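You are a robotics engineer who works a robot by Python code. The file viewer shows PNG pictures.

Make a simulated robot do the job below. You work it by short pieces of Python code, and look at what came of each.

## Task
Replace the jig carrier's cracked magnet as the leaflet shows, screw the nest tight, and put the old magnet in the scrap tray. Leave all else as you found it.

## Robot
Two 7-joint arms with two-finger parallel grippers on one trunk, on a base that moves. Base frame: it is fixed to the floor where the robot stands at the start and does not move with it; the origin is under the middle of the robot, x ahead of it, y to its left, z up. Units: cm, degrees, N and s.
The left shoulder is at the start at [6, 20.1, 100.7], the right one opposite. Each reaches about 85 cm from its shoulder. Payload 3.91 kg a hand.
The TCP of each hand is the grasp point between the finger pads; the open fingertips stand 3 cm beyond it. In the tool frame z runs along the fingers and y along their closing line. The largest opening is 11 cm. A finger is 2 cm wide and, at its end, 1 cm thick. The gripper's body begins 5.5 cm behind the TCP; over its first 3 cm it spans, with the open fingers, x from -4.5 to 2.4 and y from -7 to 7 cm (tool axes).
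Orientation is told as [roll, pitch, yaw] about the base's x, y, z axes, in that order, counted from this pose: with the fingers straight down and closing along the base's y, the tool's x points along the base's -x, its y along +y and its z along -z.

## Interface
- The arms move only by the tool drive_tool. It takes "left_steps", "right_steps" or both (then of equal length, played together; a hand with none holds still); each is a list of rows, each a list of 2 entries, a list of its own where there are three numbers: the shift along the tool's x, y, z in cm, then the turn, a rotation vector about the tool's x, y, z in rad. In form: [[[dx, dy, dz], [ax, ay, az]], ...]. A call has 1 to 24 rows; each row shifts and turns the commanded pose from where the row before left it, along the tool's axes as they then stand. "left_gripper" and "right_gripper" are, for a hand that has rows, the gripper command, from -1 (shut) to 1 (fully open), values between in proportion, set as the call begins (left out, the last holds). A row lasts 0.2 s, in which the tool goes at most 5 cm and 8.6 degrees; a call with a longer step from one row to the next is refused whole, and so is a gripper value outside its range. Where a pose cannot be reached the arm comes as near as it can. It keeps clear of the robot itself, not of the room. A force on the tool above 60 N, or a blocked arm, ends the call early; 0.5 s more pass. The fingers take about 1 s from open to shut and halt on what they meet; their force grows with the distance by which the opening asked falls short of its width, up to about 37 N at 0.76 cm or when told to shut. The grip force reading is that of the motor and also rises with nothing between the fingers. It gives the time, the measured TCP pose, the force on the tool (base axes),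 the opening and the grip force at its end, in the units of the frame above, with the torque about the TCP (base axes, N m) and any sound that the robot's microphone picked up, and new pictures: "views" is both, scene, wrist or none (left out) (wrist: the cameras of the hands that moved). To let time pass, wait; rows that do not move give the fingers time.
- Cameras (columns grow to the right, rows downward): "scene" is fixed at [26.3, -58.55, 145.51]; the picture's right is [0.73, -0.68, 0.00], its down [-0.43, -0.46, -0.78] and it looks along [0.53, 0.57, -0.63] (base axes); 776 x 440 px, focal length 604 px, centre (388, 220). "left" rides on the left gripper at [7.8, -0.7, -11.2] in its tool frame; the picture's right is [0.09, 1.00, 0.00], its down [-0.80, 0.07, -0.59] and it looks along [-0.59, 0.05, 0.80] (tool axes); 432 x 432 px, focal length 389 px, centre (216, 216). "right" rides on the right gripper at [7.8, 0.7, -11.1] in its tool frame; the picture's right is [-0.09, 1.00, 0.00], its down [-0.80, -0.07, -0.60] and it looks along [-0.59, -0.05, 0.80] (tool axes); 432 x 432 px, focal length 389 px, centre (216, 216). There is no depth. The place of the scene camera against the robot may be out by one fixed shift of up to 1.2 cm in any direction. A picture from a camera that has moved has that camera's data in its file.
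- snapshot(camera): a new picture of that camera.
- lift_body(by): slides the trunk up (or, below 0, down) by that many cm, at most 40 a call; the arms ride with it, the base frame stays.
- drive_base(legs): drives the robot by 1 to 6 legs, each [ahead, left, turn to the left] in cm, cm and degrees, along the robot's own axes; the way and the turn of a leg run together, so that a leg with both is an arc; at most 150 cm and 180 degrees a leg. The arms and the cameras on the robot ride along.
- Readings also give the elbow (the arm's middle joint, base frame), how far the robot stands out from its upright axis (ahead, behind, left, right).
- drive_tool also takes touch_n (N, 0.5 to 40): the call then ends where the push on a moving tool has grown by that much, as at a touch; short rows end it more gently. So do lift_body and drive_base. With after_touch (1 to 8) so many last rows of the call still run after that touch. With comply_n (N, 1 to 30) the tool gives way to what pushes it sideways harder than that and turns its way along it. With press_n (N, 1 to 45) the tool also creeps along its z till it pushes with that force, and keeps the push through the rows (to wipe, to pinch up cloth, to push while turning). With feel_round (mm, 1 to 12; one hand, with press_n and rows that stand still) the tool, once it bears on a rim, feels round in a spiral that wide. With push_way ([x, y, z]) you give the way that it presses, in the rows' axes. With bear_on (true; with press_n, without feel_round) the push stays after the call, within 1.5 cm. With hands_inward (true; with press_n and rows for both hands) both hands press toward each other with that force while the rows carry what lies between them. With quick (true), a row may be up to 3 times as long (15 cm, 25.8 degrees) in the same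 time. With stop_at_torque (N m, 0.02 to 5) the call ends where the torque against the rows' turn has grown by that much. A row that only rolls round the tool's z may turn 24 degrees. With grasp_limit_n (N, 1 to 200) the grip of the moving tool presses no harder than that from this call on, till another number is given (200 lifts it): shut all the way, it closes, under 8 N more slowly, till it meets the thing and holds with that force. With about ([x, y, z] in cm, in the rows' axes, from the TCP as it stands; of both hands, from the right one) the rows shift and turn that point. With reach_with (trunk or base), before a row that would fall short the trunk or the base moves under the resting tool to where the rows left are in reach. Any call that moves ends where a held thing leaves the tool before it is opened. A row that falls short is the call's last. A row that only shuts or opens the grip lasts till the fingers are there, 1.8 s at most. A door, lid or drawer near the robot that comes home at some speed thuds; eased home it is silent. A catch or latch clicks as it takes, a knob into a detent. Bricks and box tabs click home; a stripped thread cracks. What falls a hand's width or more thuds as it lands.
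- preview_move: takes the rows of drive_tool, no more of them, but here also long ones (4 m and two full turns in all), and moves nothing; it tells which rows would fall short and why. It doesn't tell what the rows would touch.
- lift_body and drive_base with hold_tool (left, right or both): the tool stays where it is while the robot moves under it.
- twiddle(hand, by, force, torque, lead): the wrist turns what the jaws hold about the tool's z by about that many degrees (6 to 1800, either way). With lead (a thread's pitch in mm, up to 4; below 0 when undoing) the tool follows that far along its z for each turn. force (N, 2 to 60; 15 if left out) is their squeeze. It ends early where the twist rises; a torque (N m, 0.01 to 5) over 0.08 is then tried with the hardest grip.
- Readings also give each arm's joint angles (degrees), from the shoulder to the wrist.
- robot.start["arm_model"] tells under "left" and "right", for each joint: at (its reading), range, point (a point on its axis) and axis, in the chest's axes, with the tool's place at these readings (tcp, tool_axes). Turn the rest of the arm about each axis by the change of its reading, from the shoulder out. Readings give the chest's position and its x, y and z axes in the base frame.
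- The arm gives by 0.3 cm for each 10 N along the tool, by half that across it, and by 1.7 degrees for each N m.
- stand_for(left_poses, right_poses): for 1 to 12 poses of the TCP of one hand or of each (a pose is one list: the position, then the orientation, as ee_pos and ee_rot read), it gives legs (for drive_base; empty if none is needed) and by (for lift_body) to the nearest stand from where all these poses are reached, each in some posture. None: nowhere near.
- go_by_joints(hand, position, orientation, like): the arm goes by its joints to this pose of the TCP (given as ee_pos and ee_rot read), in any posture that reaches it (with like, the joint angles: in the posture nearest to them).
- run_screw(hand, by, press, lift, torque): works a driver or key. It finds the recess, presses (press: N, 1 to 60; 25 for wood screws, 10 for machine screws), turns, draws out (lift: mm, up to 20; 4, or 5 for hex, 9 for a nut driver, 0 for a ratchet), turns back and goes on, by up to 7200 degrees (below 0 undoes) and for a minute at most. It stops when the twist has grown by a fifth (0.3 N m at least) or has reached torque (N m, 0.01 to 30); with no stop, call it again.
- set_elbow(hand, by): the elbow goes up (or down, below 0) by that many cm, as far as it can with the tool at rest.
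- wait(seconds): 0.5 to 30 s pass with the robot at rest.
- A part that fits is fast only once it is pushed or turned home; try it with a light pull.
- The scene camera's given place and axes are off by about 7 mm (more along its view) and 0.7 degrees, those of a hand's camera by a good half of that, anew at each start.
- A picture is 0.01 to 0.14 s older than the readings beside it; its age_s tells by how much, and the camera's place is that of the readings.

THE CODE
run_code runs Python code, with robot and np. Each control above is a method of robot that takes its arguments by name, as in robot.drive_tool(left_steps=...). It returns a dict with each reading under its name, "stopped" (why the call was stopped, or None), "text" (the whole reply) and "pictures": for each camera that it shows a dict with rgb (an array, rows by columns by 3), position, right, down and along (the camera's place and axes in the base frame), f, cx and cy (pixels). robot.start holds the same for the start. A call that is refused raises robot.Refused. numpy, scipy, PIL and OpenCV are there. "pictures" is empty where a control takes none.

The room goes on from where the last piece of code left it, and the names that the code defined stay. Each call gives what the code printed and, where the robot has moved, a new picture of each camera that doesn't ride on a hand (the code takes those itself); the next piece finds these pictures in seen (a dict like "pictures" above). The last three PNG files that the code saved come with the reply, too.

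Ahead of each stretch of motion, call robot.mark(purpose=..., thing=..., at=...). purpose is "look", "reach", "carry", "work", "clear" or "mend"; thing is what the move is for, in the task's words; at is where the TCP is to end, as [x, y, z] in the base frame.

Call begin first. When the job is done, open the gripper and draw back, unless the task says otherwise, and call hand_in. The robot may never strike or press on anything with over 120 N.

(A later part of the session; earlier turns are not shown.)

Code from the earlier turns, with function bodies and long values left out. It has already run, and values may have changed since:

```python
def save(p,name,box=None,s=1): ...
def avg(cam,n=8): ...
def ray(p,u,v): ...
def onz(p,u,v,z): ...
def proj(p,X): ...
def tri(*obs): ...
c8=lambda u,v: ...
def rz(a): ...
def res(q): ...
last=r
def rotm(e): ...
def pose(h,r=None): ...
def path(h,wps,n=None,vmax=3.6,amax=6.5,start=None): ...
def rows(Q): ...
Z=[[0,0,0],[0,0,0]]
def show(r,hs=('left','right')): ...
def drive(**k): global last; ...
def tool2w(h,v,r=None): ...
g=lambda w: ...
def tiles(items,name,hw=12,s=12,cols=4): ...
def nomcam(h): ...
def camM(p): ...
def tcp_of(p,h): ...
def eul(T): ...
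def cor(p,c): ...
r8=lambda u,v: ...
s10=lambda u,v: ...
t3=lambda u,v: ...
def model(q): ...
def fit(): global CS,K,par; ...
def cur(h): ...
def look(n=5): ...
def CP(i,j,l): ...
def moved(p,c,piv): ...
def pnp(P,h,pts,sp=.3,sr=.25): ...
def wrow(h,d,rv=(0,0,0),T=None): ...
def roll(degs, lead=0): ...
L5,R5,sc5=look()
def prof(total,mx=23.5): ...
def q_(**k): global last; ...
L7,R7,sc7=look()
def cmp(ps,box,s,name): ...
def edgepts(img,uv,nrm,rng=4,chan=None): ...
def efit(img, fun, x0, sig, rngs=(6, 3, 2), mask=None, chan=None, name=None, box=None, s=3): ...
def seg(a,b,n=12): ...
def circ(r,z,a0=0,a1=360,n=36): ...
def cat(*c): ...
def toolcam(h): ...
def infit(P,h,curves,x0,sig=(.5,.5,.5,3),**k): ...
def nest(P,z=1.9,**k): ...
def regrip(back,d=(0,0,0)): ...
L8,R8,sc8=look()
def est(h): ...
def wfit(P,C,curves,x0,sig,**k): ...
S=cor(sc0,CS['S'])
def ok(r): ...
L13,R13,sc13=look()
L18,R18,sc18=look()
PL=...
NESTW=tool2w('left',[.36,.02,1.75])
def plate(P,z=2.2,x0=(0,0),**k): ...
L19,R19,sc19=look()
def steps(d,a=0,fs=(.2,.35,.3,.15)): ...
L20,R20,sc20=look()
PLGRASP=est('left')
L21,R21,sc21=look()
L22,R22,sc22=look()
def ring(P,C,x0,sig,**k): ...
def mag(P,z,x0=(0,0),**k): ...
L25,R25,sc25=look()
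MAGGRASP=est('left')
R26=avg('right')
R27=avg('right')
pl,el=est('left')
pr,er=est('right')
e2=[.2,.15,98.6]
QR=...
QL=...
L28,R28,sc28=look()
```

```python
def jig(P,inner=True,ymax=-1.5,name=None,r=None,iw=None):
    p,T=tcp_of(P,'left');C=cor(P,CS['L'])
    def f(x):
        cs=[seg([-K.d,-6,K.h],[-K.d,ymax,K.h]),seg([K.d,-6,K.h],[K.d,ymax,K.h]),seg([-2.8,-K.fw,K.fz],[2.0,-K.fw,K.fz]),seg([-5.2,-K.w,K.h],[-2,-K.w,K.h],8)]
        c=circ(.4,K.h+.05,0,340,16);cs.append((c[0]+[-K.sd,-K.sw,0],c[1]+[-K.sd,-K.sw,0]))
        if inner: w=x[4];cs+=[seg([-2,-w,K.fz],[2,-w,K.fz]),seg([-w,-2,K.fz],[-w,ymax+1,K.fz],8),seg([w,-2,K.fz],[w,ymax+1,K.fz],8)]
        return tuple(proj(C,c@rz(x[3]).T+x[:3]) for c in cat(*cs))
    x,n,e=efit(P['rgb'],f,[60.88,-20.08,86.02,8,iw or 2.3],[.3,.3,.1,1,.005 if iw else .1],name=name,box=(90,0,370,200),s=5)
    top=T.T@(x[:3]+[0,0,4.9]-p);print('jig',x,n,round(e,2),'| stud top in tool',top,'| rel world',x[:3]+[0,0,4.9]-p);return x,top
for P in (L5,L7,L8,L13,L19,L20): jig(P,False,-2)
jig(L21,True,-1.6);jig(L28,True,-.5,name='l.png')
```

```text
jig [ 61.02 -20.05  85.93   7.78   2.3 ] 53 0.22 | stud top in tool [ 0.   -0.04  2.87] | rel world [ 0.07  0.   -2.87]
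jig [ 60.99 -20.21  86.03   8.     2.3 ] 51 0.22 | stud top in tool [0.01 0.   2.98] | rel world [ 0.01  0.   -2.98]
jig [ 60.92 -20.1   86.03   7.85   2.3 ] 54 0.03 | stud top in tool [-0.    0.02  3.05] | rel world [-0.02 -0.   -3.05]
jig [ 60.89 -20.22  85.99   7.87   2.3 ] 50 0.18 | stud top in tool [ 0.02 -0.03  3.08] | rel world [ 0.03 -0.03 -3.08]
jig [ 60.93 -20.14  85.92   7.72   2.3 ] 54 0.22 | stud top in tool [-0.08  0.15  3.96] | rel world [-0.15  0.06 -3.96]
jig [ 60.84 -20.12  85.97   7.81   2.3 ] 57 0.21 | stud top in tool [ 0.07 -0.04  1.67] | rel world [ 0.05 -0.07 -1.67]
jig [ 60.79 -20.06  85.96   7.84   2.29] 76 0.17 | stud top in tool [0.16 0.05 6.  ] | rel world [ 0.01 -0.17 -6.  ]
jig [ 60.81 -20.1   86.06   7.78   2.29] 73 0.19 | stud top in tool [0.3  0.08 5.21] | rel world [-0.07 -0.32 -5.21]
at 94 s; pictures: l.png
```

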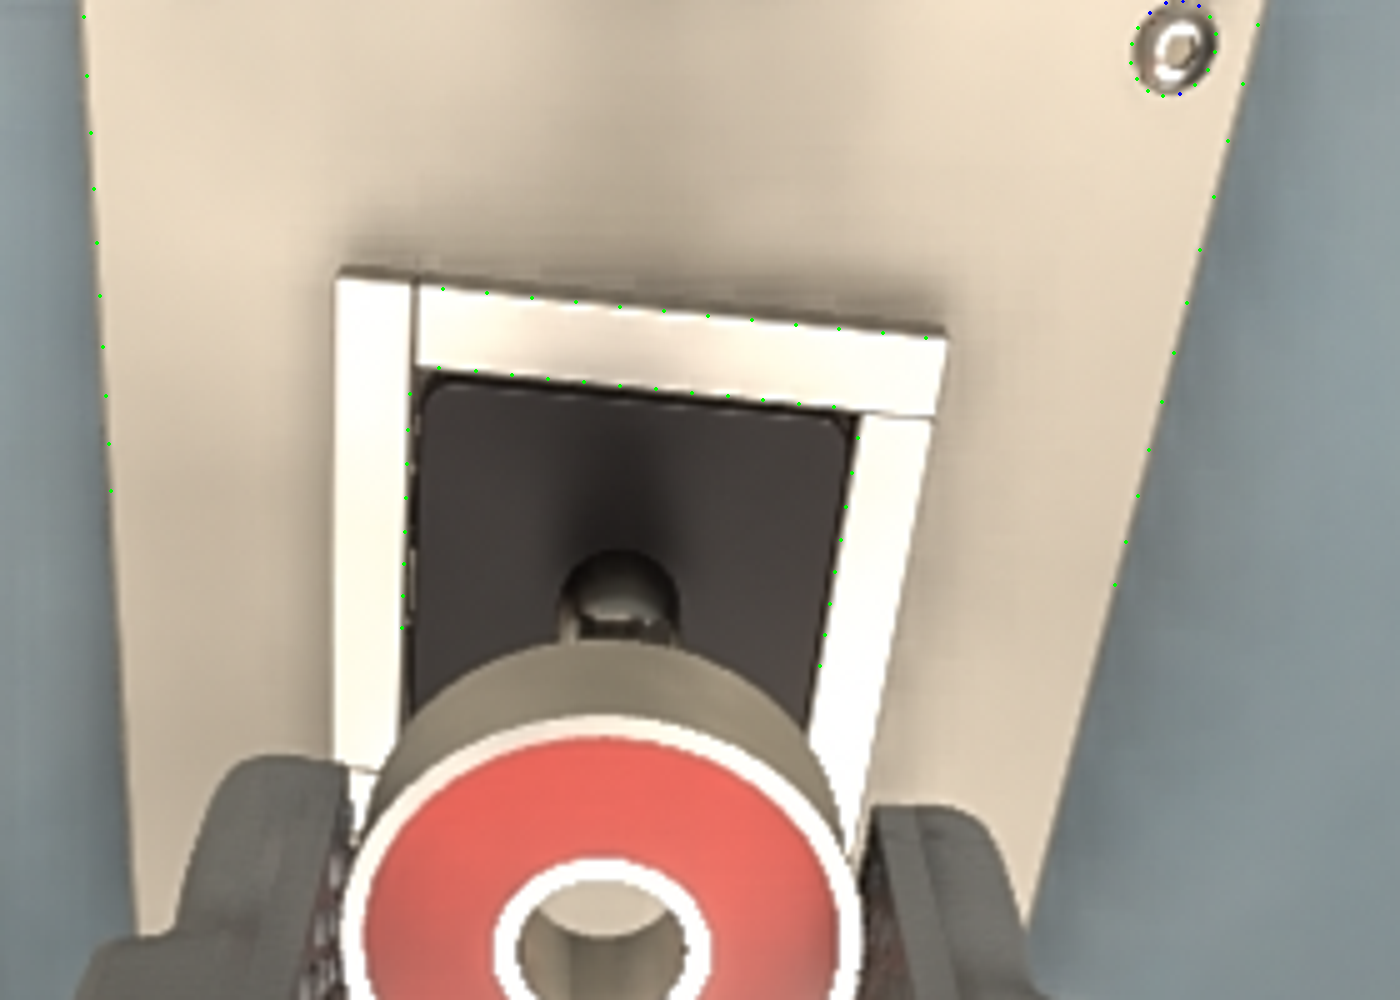

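```python
ok(drive(left_steps=steps([.24,.05,1.6])))
L29=avg('left');x,top=jig(L29,True,-1.2,name='l.png',iw=2.29);print(est('left'))
```

```text
t 95.1 stopped None
left [60.91, -20.0, 94.52] [0.3, 0.1, 98.6] F [0.6, -0.3, -1.5] T [0.01, -0.05, -0.02] gap 4.15 grip 22.0 q [-48.7, 49.3, -24.4, 78.1, 1.4, 65.9, 120.5]
  > left joints allow a turn about the tool's z of: [330.0, -80.0]
jig [ 60.81 -19.99  85.93   7.87   2.29] 77 0.23 | stud top in tool [0.1  0.1  3.49] | rel world [-0.11 -0.12 -3.49]
(array([ 60.91, -19.93,  94.42]), array([ 0.33,  0.07, 98.64]))
at 95 s; pictures: scene, l.png
```

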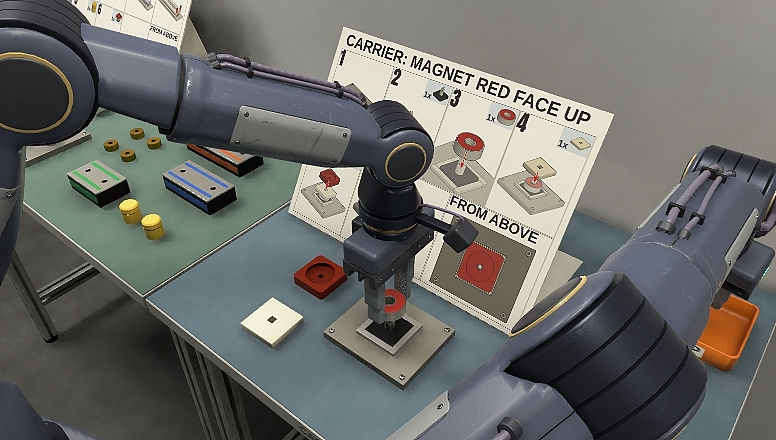

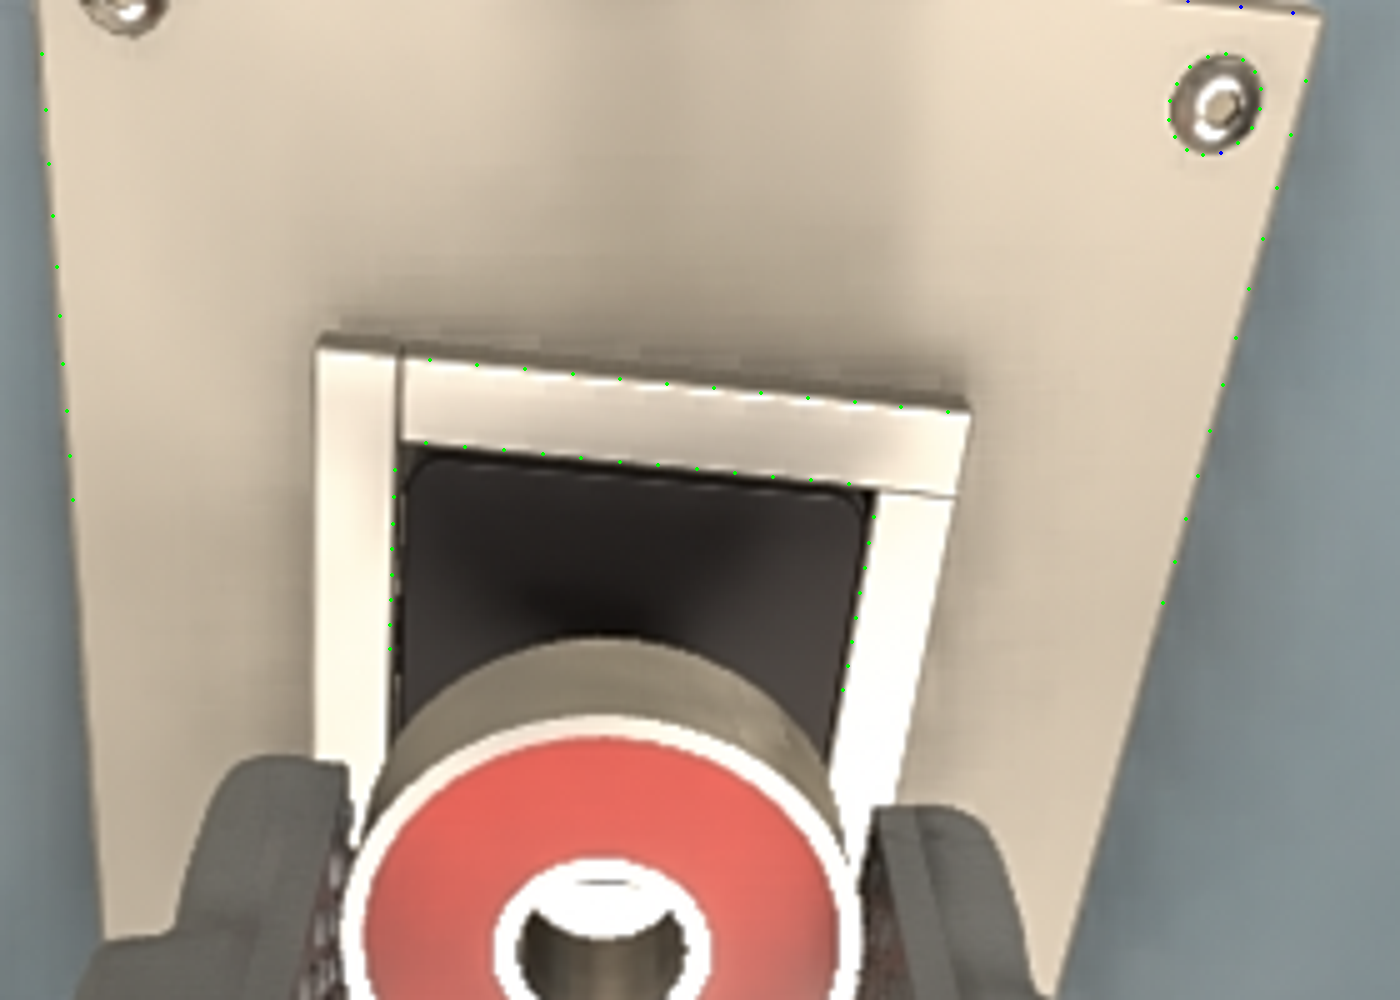

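```python
T=rotm([.3,.1,98.6])
rw=[[[.06,.08,.25],[0,0,0]]]+[wrow('left',[0,0,-d],T=T) for d in [.3]*8+[.2,.15,.15,.15,.15,.15,.15]]
r=drive(left_steps=rw,touch_n=5)
L30,R30,sc30=look();print(est('left'));mag(L30,1.8);jig(L30,False,-1.5)
save(L30,'l.png',s=3);save(sc30,'a.png',(340,260,450,370),10)
```

```text
t 98.7 stopped stopped in row 15 (left hand): the force on the tool changed by as much as was asked; the commanded pose now lies on the row's line, as far along as the tool got
left [60.94, -20.22, 91.32] [0.3, 0.1, 98.6] F [-0.2, 0.0, -0.8] T [-0.01, 0.02, 0.03] gap 4.15 grip 21.9 q [-48.0, 51.7, -24.1, 80.3, 2.0, 61.2, 120.4]
  > left joints allow a turn about the tool's z of: [330.0, -90.0]
  > stopped in row 15 (left hand): the force on the tool changed by as much as was asked; the commanded pose now lies on the row's line, as far along as the tool got
(array([ 60.89, -20.2 ,  91.33]), array([ 0.31,  0.1 , 98.63]))
magnet top in tool (array([0.04, 0.01, 1.8 , 1.91]), 36, 0.03542448991289616)
jig [ 60.81 -20.05  86.05   7.85   2.3 ] 60 0.03 | stud top in tool [-0.12  0.02  0.4 ] | rel world [-0.04  0.12 -0.4 ]
at 99 s; pictures: scene, l.png, a.png
```

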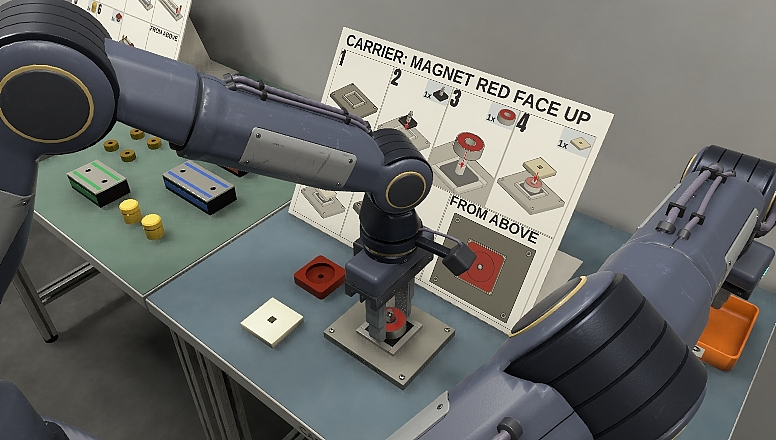

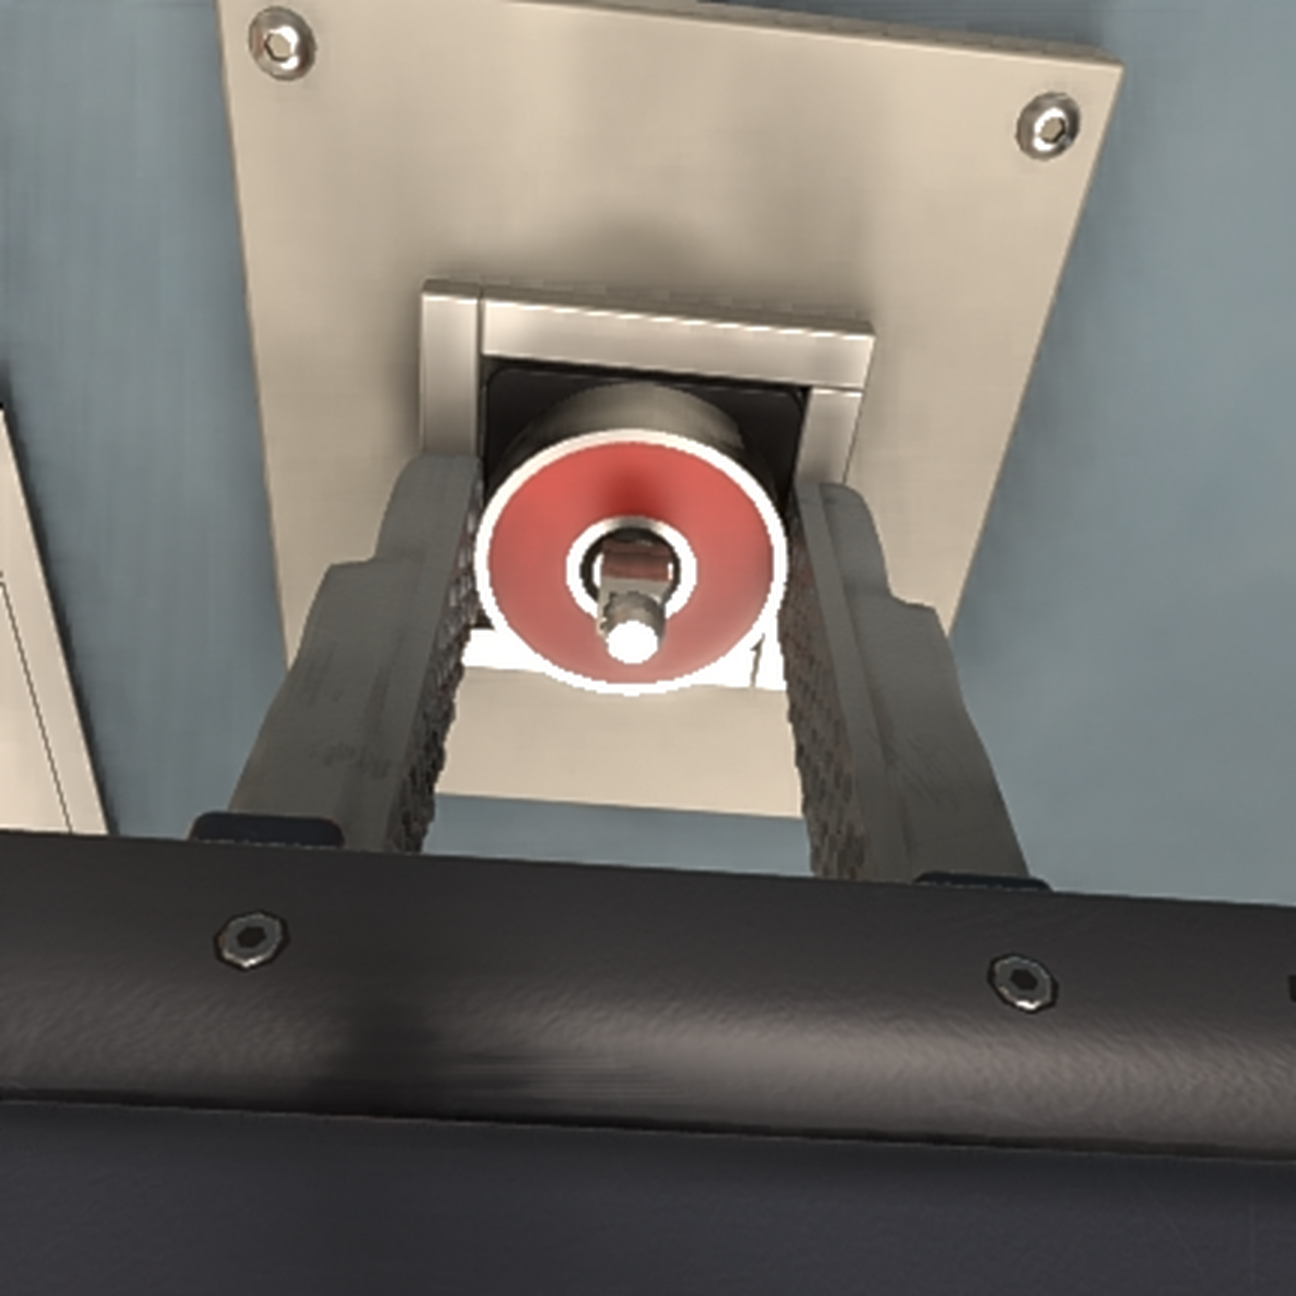

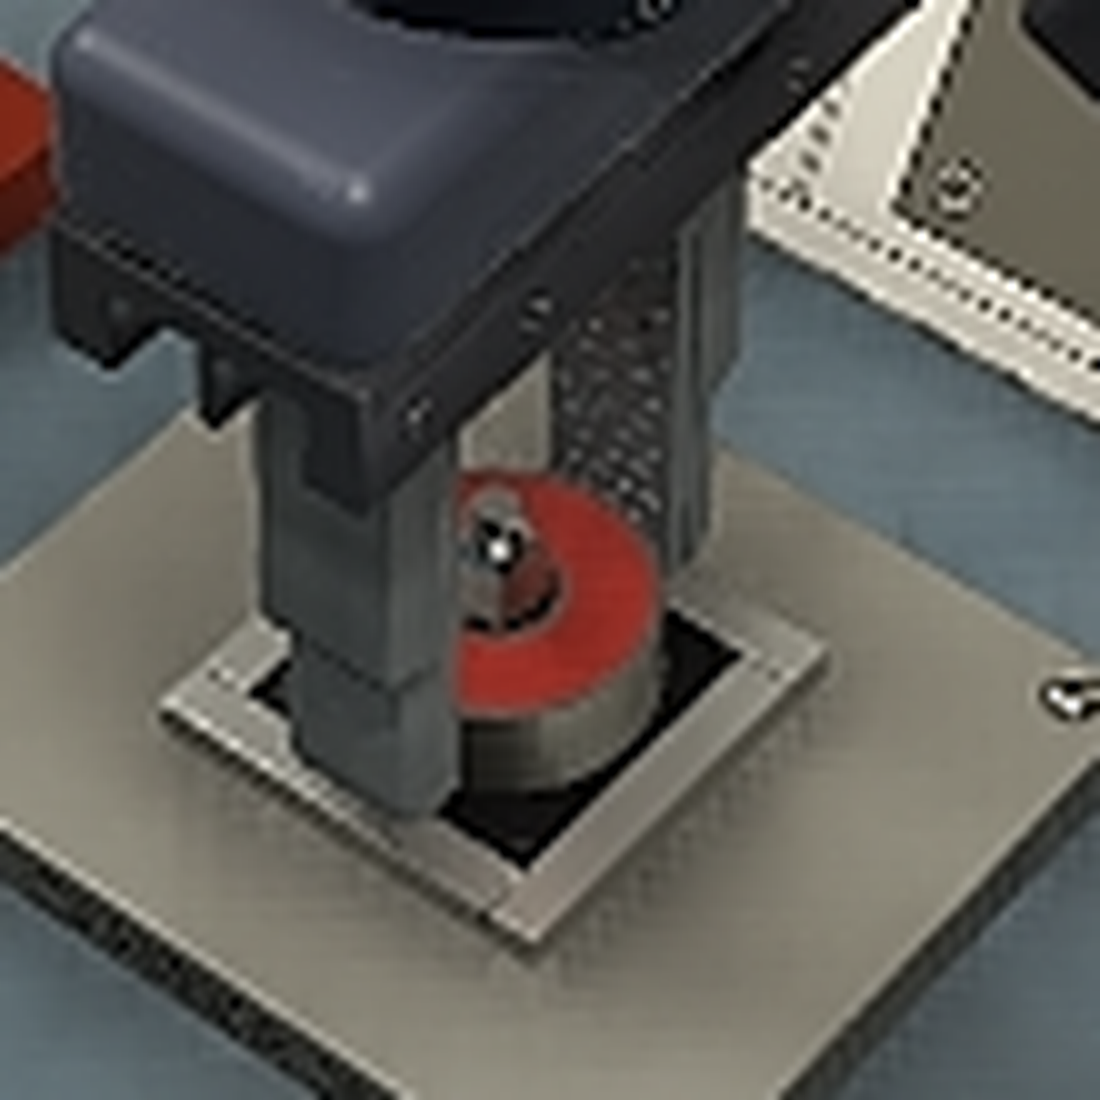

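```python
robot.mark(purpose='clear',thing='new magnet',at=[60.9,-20.2,95])
ok(q_(left_steps=[Z],left_gripper=g(7.2)))
robot.mark(purpose='reach',thing='cream plate',at=[51.0,-8.07,89.2])
p,e=est('left');e2=[0.1,0,99.4]
Q=path('left',[(p+[0,0,2.3],e,1.3),(p+[-.2,1.2,4],e,1.3),([52.3,-9.6,93.6],e2),([51.0,-8.07,91.3],e2,1.5)],start=(p,e))
ok(drive(left_steps=rows(Q)))
L31,R31,sc31=look();x=plate(L31,4.4,name='l.png',s=2);print(est('left'))
print('old',ring(sc22,S,[60.83,-20.14,89.35,1.95],[.2,.2,.005,.2],chan=[1,-.5,-.5],rngs=(2,2)),'new',ring(sc31,S,[60.83,-20.14,89.35,1.95],[.2,.2,.005,.2],chan=[1,-.5,-.5],rngs=(2,2)))
cmp([sc22,sc31],(352,295,427,360),10,'a.png')
```

```text
t 102.3 stopped None
left [51.07, -8.11, 91.21] [-0.2, -0.1, 99.6] F [0.0, 0.0, 0.7] T [0.0, -0.03, -0.02] gap 7.23 grip 0.1 q [-48.1, 31.1, -30.6, 110.8, -4.8, 48.8, 115.2]
  > left joints allow a turn about the tool's z of: [340.0, -120.0]
plate top in tool [0.08 0.05 4.23 0.03] 43 0.22
(array([51.11, -8.14, 91.2 ]), array([-0.18, -0.02, 99.54]))
old (array([ 60.78, -20.16,  89.35,   2.01]), 36, 0.04511620907594225) new (array([ 60.78, -20.17,  89.35,   1.95]), 36, 0.030336305709330096)
at 102 s; pictures: scene, l.png, a.png
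```

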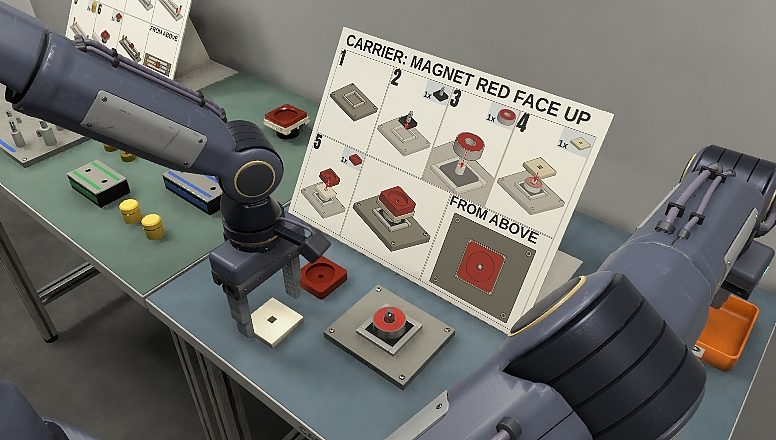

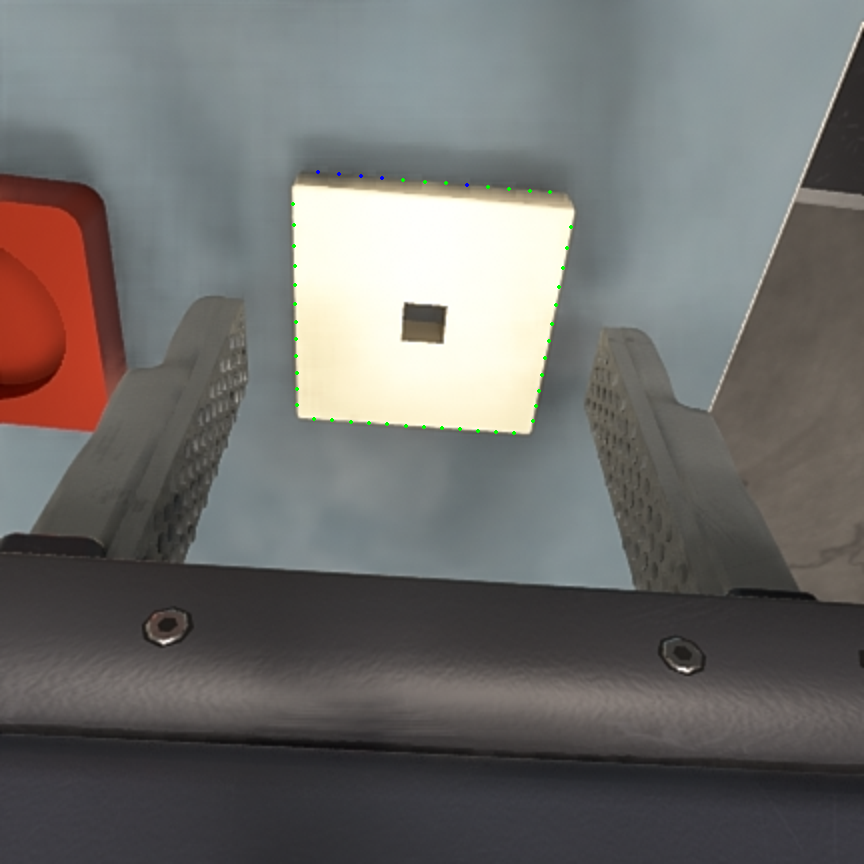

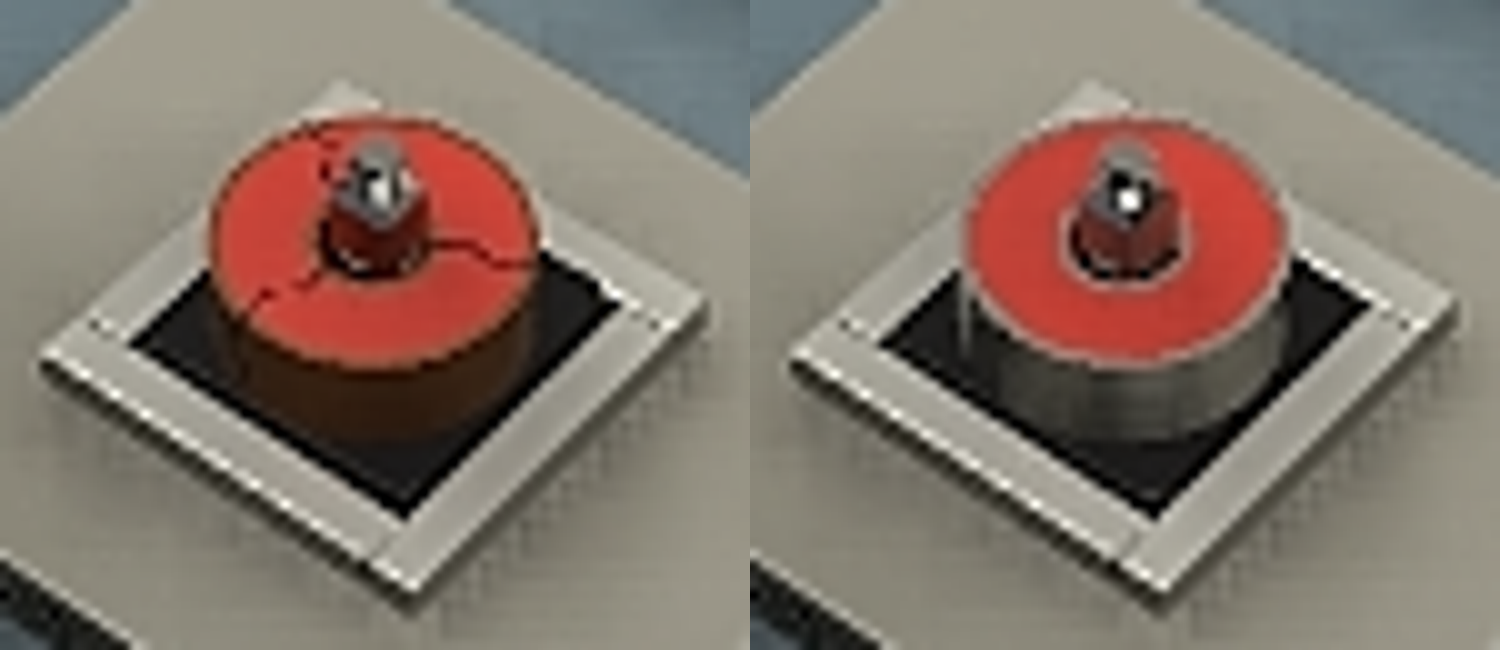

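```python
ok(q_(left_steps=steps([.03,.04,1.93])))
P=avg('left',4);x=plate(P,2.3);assert np.abs(x[:2]).max()<.25
ok(drive(left_steps=[[[(x[0]-.03)*.7,x[1]*.7,0],[0,0,0]],Z,Z,Z],left_gripper=-1))
P=avg('left',4);plate(P,2.3);assert 5.6<last['left_finger_gap']<5.9
robot.mark(purpose='carry',thing='cream plate',at=[60.85,-20.08,92.6])
p,e=est('left');e2=[e[0],e[1],98.8];print(p,e)
Q=path('left',[(p+[0,0,2],e,1.5),([53,-10.5,95],e2,1.2),([59.6,-18.5,96.1],e2),([60.82,-20.1,95.4],e2,2)],start=(p,e))
ok(drive(left_steps=rows(Q)))
L32,R32,sc32=look();xp=plate(L32,2.3);x,top=jig(L32,False,-2,name='l.png');print(est('left'))
```

```text
plate top in tool [-0.05 -0.01  2.36  0.04] 41 0.19
t 105.4 stopped None
left [50.96, -8.13, 89.32] [-0.1, -0.2, 99.6] F [-0.5, 0.0, 1.3] T [0.07, 0.05, 0.03] gap 5.75 grip 21.7 q [-46.8, 33.5, -30.0, 111.8, -4.0, 45.5, 114.6]
  > left_mean force: [-0.47, -0.49, 1.69]
  > right_mean force: [0.09, 0.16, -1.36]
  > left joints allow a turn about the tool's z of: [340.0, -120.0]
plate top in tool [-0.08  0.01  2.37 -0.05] 44 0.24
[51.02 -8.15 89.27] [-0.03 -0.18 99.57]
t 108.4 stopped None
left [60.8, -20.08, 95.52] [0.0, 0.0, 98.9] F [-0.3, 0.4, -0.7] T [-0.03, 0.0, 0.0] gap 5.75 grip 21.6 q [-49.8, 48.6, -25.3, 77.9, 1.6, 66.7, 121.0]
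  > left joints allow a turn about the tool's z of: [330.0, -80.0]
plate top in tool [-0.06  0.01  2.37 -0.08] 46 0.21
jig [ 60.91 -20.07  85.91   7.84   2.3 ] 49 0.06 | stud top in tool [ 0.03 -0.08  4.41] | rel world [ 0.08 -0.02 -4.41]
(array([ 60.81, -20.07,  95.37]), array([-0.02,  0.03, 98.93]))
at 108 s; pictures: scene, l.png
```

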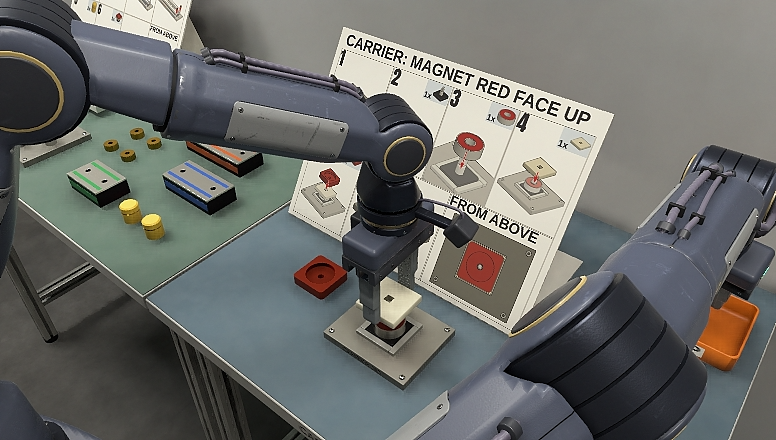

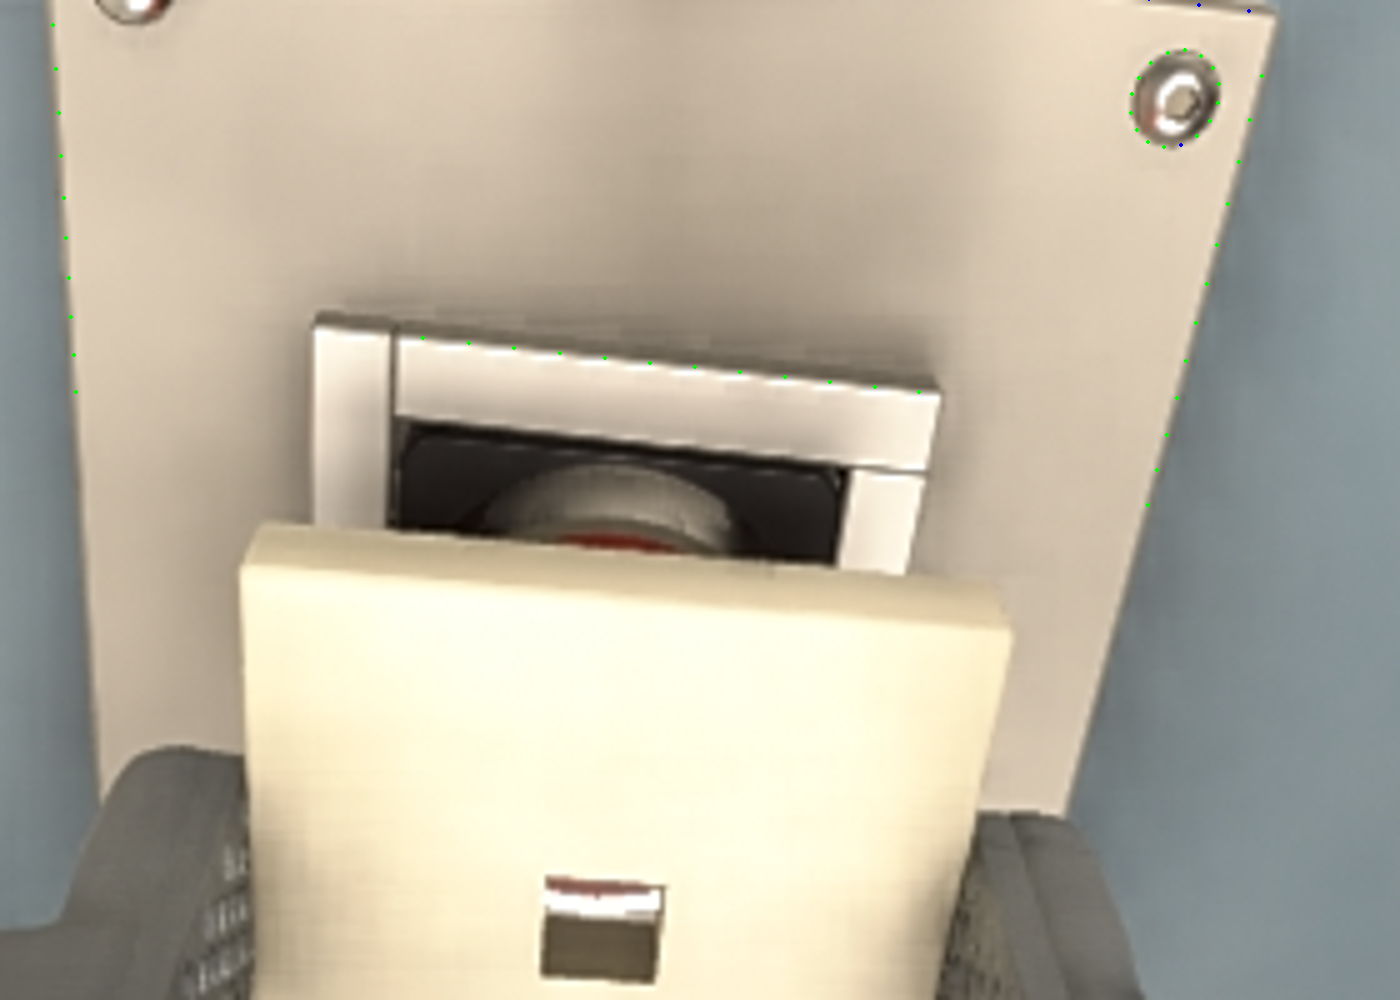

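```python
ok(q_(left_steps=steps([.06,-.04,.9],fs=(.3,.45,.25))))
P=avg('left',4);x,top=jig(P,False,-2)
d=top[:2]+[.02,.04]-xp[:2]-[.03,0];print('corr',d);assert np.abs(d).max()<.2
T=rotm([0,0,98.9])
rw=[[[d[0]*.8,d[1]*.8,.15],[0,0,0]]]+[[[-.004,0,.17],[0,0,0]]]*13
r=drive(left_steps=rw,touch_n=5)
L33,R33,sc33=look();print(est('left'),PLGRASP);plate(L33,2.3);jig(L33,False,-2)
cmp([L20,L33],(120,65,305,255),4,'l.png');cmp([sc20,sc33],(345,270,435,365),8,'a.png')
```

```text
jig [ 60.75 -20.12  85.96   7.94   2.3 ] 53 0.19 | stud top in tool [-0.07 -0.16  3.48] | rel world [ 0.15  0.1  -3.48]
corr [-0.02 -0.13]
t 112.7 stopped stopped in row 14 (left hand): the force on the tool changed by as much as was asked; the commanded pose now lies on the row's line, as far along as the tool got
left [60.88, -20.21, 92.73] [0.0, 0.0, 99.0] F [0.9, 0.5, 0.0] T [0.01, -0.02, 0.0] gap 5.75 grip 21.9 q [-48.9, 50.6, -25.0, 79.7, 2.1, 62.9, 120.6]
  > left joints allow a turn about the tool's z of: [330.0, -90.0]
  > stopped in row 14 (left hand): the force on the tool changed by as much as was asked; the commanded pose now lies on the row's line, as far along as the tool got
(array([ 60.97, -20.14,  92.69]), array([-0.02,  0.03, 99.02])) (array([ 60.81, -20.04,  92.64]), array([-0.2 ,  0.21, 99.5 ]))
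plate top in tool [-0.02  0.02  2.35 -0.58] 42 0.24
jig [ 61.02 -20.09  86.     7.85   2.3 ] 58 0.05 | stud top in tool [0.02 0.03 1.75] | rel world [-0.03 -0.03 -1.75]
at 113 s; pictures: scene, l.png, a.png
```

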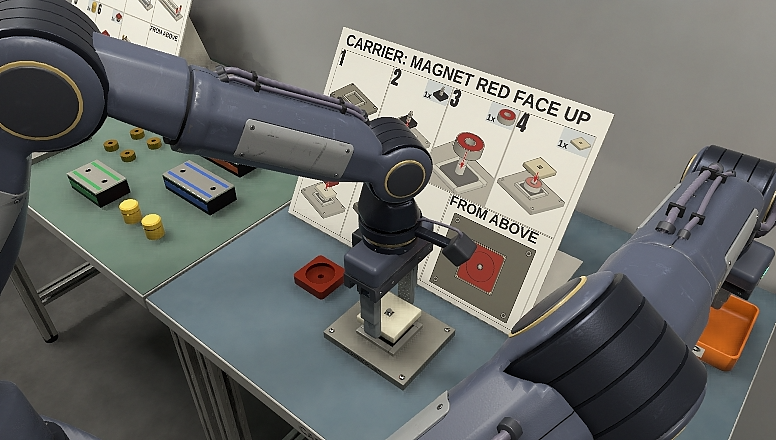

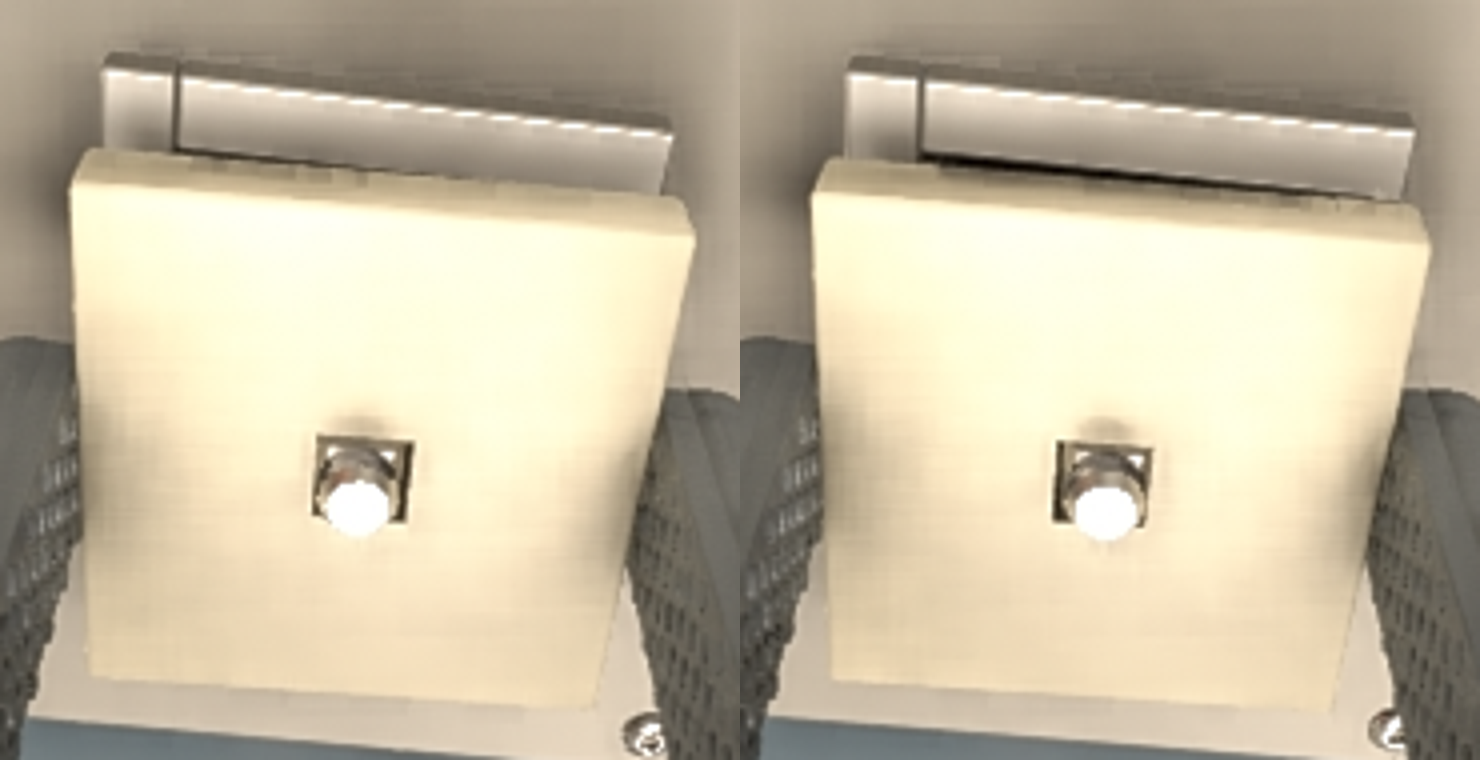

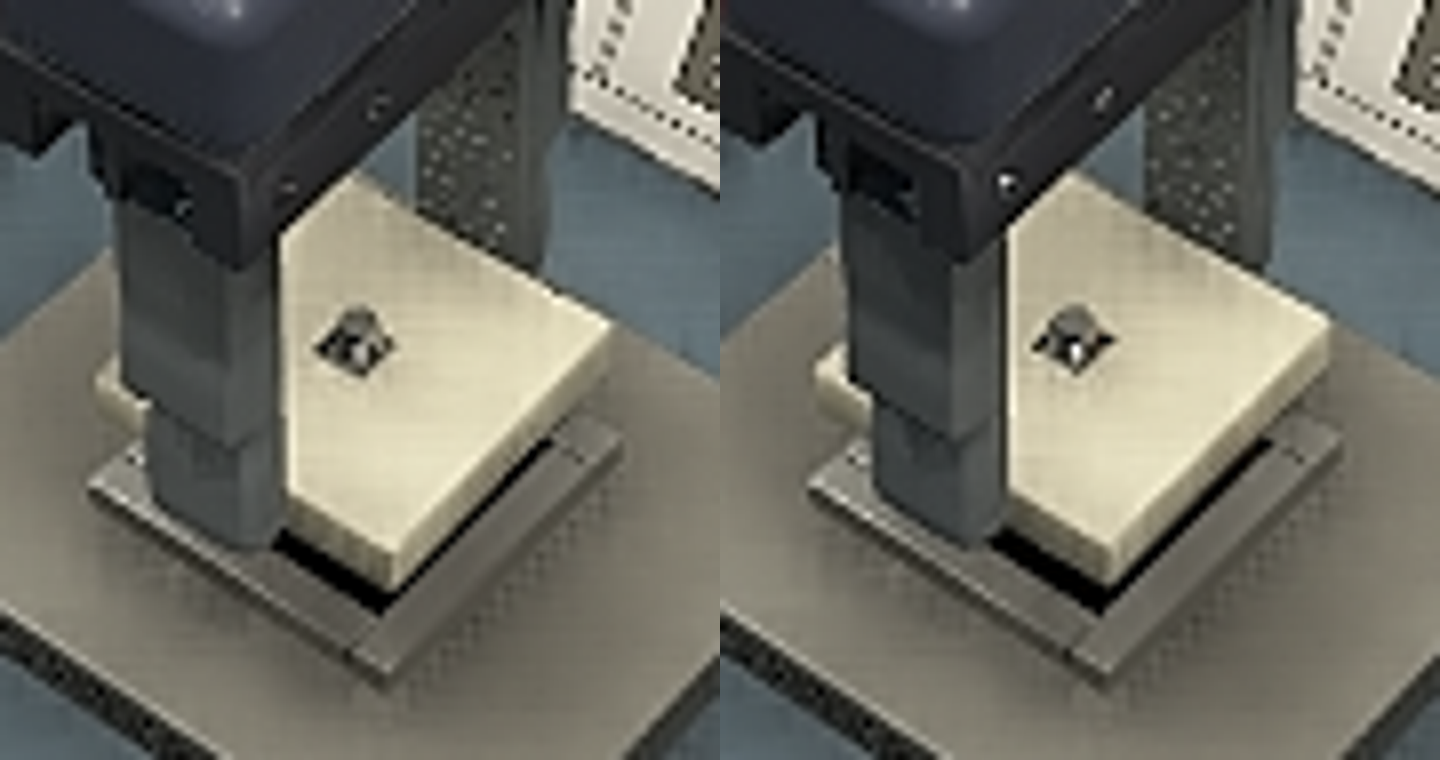

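```python
robot.mark(purpose='clear',thing='cream plate',at=[60.9,-20.1,95.3])
ok(q_(left_steps=[Z],left_gripper=g(7.4)))
print(NESTW)
robot.mark(purpose='reach',thing='nest',at=[NESTW[0],NESTW[1],89.4])
p,e=est('left');e2=[0,0,97.55]
Q=path('left',[(p+[0,0.2,1.8],e,1.5),(p+[0,3.5,2.6],e,1.2),([NESTW[0],NESTW[1]-1.5,93.3],e2),([NESTW[0],NESTW[1],91.5],e2,1.5)],start=(p,e))
ok(drive(left_steps=rows(Q)))
L34,R34,sc34=look();x=nest(L34,3.95)
print('plate',wfit(sc34,S,PL,[60.83,-20.1,90.3,9,0,0],[.3,.3,.05,5,.1,.1],rngs=(2,2)))
assert np.abs(x[:2]).max()<.4 and abs(x[2]-3.95)<.3
ok(q_(left_steps=steps([(x[0]-.08)*.8,x[1]*.7,x[2]-1.85],x[3])))
P=avg('left',4);x=nest(P,1.85);assert np.abs(x[:2]).max()<.25
ok(drive(left_steps=[[[x[0]*.7,x[1]*.7,0],[0,0,0]],Z,Z,Z],left_gripper=-1,grasp_limit_n=200))
P=avg('left',4);xn=nest(P,1.85);assert 5.45<last['left_finger_gap']<5.7
robot.mark(purpose='carry',thing='nest',at=[60.88,-20.08,94.1])
p,e=est('left');e2=[e[0],e[1],98.5];print(p,e)
Q=path('left',[(p+[0,0,2],e,1.5),([60.8,-9,95.3],e2,1.2),([60.85,-18.3,96.8],e2),([60.88,-20.08,96.2],e2,2)],start=(p,e))
ok(drive(left_steps=rows(Q)))
L35,R35,sc35=look();xn=nest(L35,1.85);x,top=jig(L35,False,-2,name='l.png');print(est('left'))
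cmp([sc18,sc34],(345,280,435,365),8,'a.png')
```

```text
[60.77 -6.05 87.58]
t 115.8 stopped None
left [60.82, -5.92, 91.55] [0.1, 0.0, 97.4] F [-1.2, 0.7, 0.6] T [0.01, -0.02, -0.01] gap 7.35 grip 0.0 q [-37.0, 41.6, -28.1, 89.7, -1.3, 57.3, 104.7]
  > left joints allow a turn about the tool's z of: [310.0, -110.0]
nest top in tool [ 0.13  0.05  3.97 -0.09] 68 0.25
plate (array([ 60.79, -20.18,  90.3 ,   8.93,   0.  ,  -0.01]), 41, 0.023899714642287233)
nest top in tool [ 0.05  0.01  1.82 -0.02] 68 0.29
t 118.3 stopped None
left [60.85, -6.06, 89.33] [0.0, 0.0, 97.5] F [0.4, 0.8, -0.3] T [0.01, 0.01, -0.01] gap 5.57 grip 36.7 q [-36.2, 43.5, -27.8, 91.1, -0.9, 53.8, 104.5]
  > left_mean force: [0.39, 0.13, -0.2]
  > right_mean force: [0.17, 0.16, -0.98]
  > left joints allow a turn about the tool's z of: [320.0, -110.0]
nest top in tool [ 0.07  0.01  1.8  -0.15] 68 0.27
[60.86 -6.08 89.31] [-0.04 -0.04 97.55]
t 120.5 stopped None
left [60.77, -20.13, 96.28] [-0.1, -0.1, 98.3] F [0.4, -0.4, -1.3] T [0.0, 0.01, -0.04] gap 5.57 grip 37.2 q [-50.2, 48.1, -25.7, 77.2, 1.7, 68.1, 120.3]
  > left joints allow a turn about the tool's z of: [330.0, -90.0]
nest top in tool [ 0.07  0.01  1.81 -0.08] 67 0.26
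jig [ 61.09 -20.18  85.91   7.84   2.3 ] 48 0.22 | stud top in tool [ 0.08 -0.09  5.31] | rel world [ 0.11 -0.06 -5.31]
(array([ 60.88, -20.13,  96.2 ]), array([-0.09, -0.07, 98.32]))
at 121 s; pictures: scene, l.png, a.png
```

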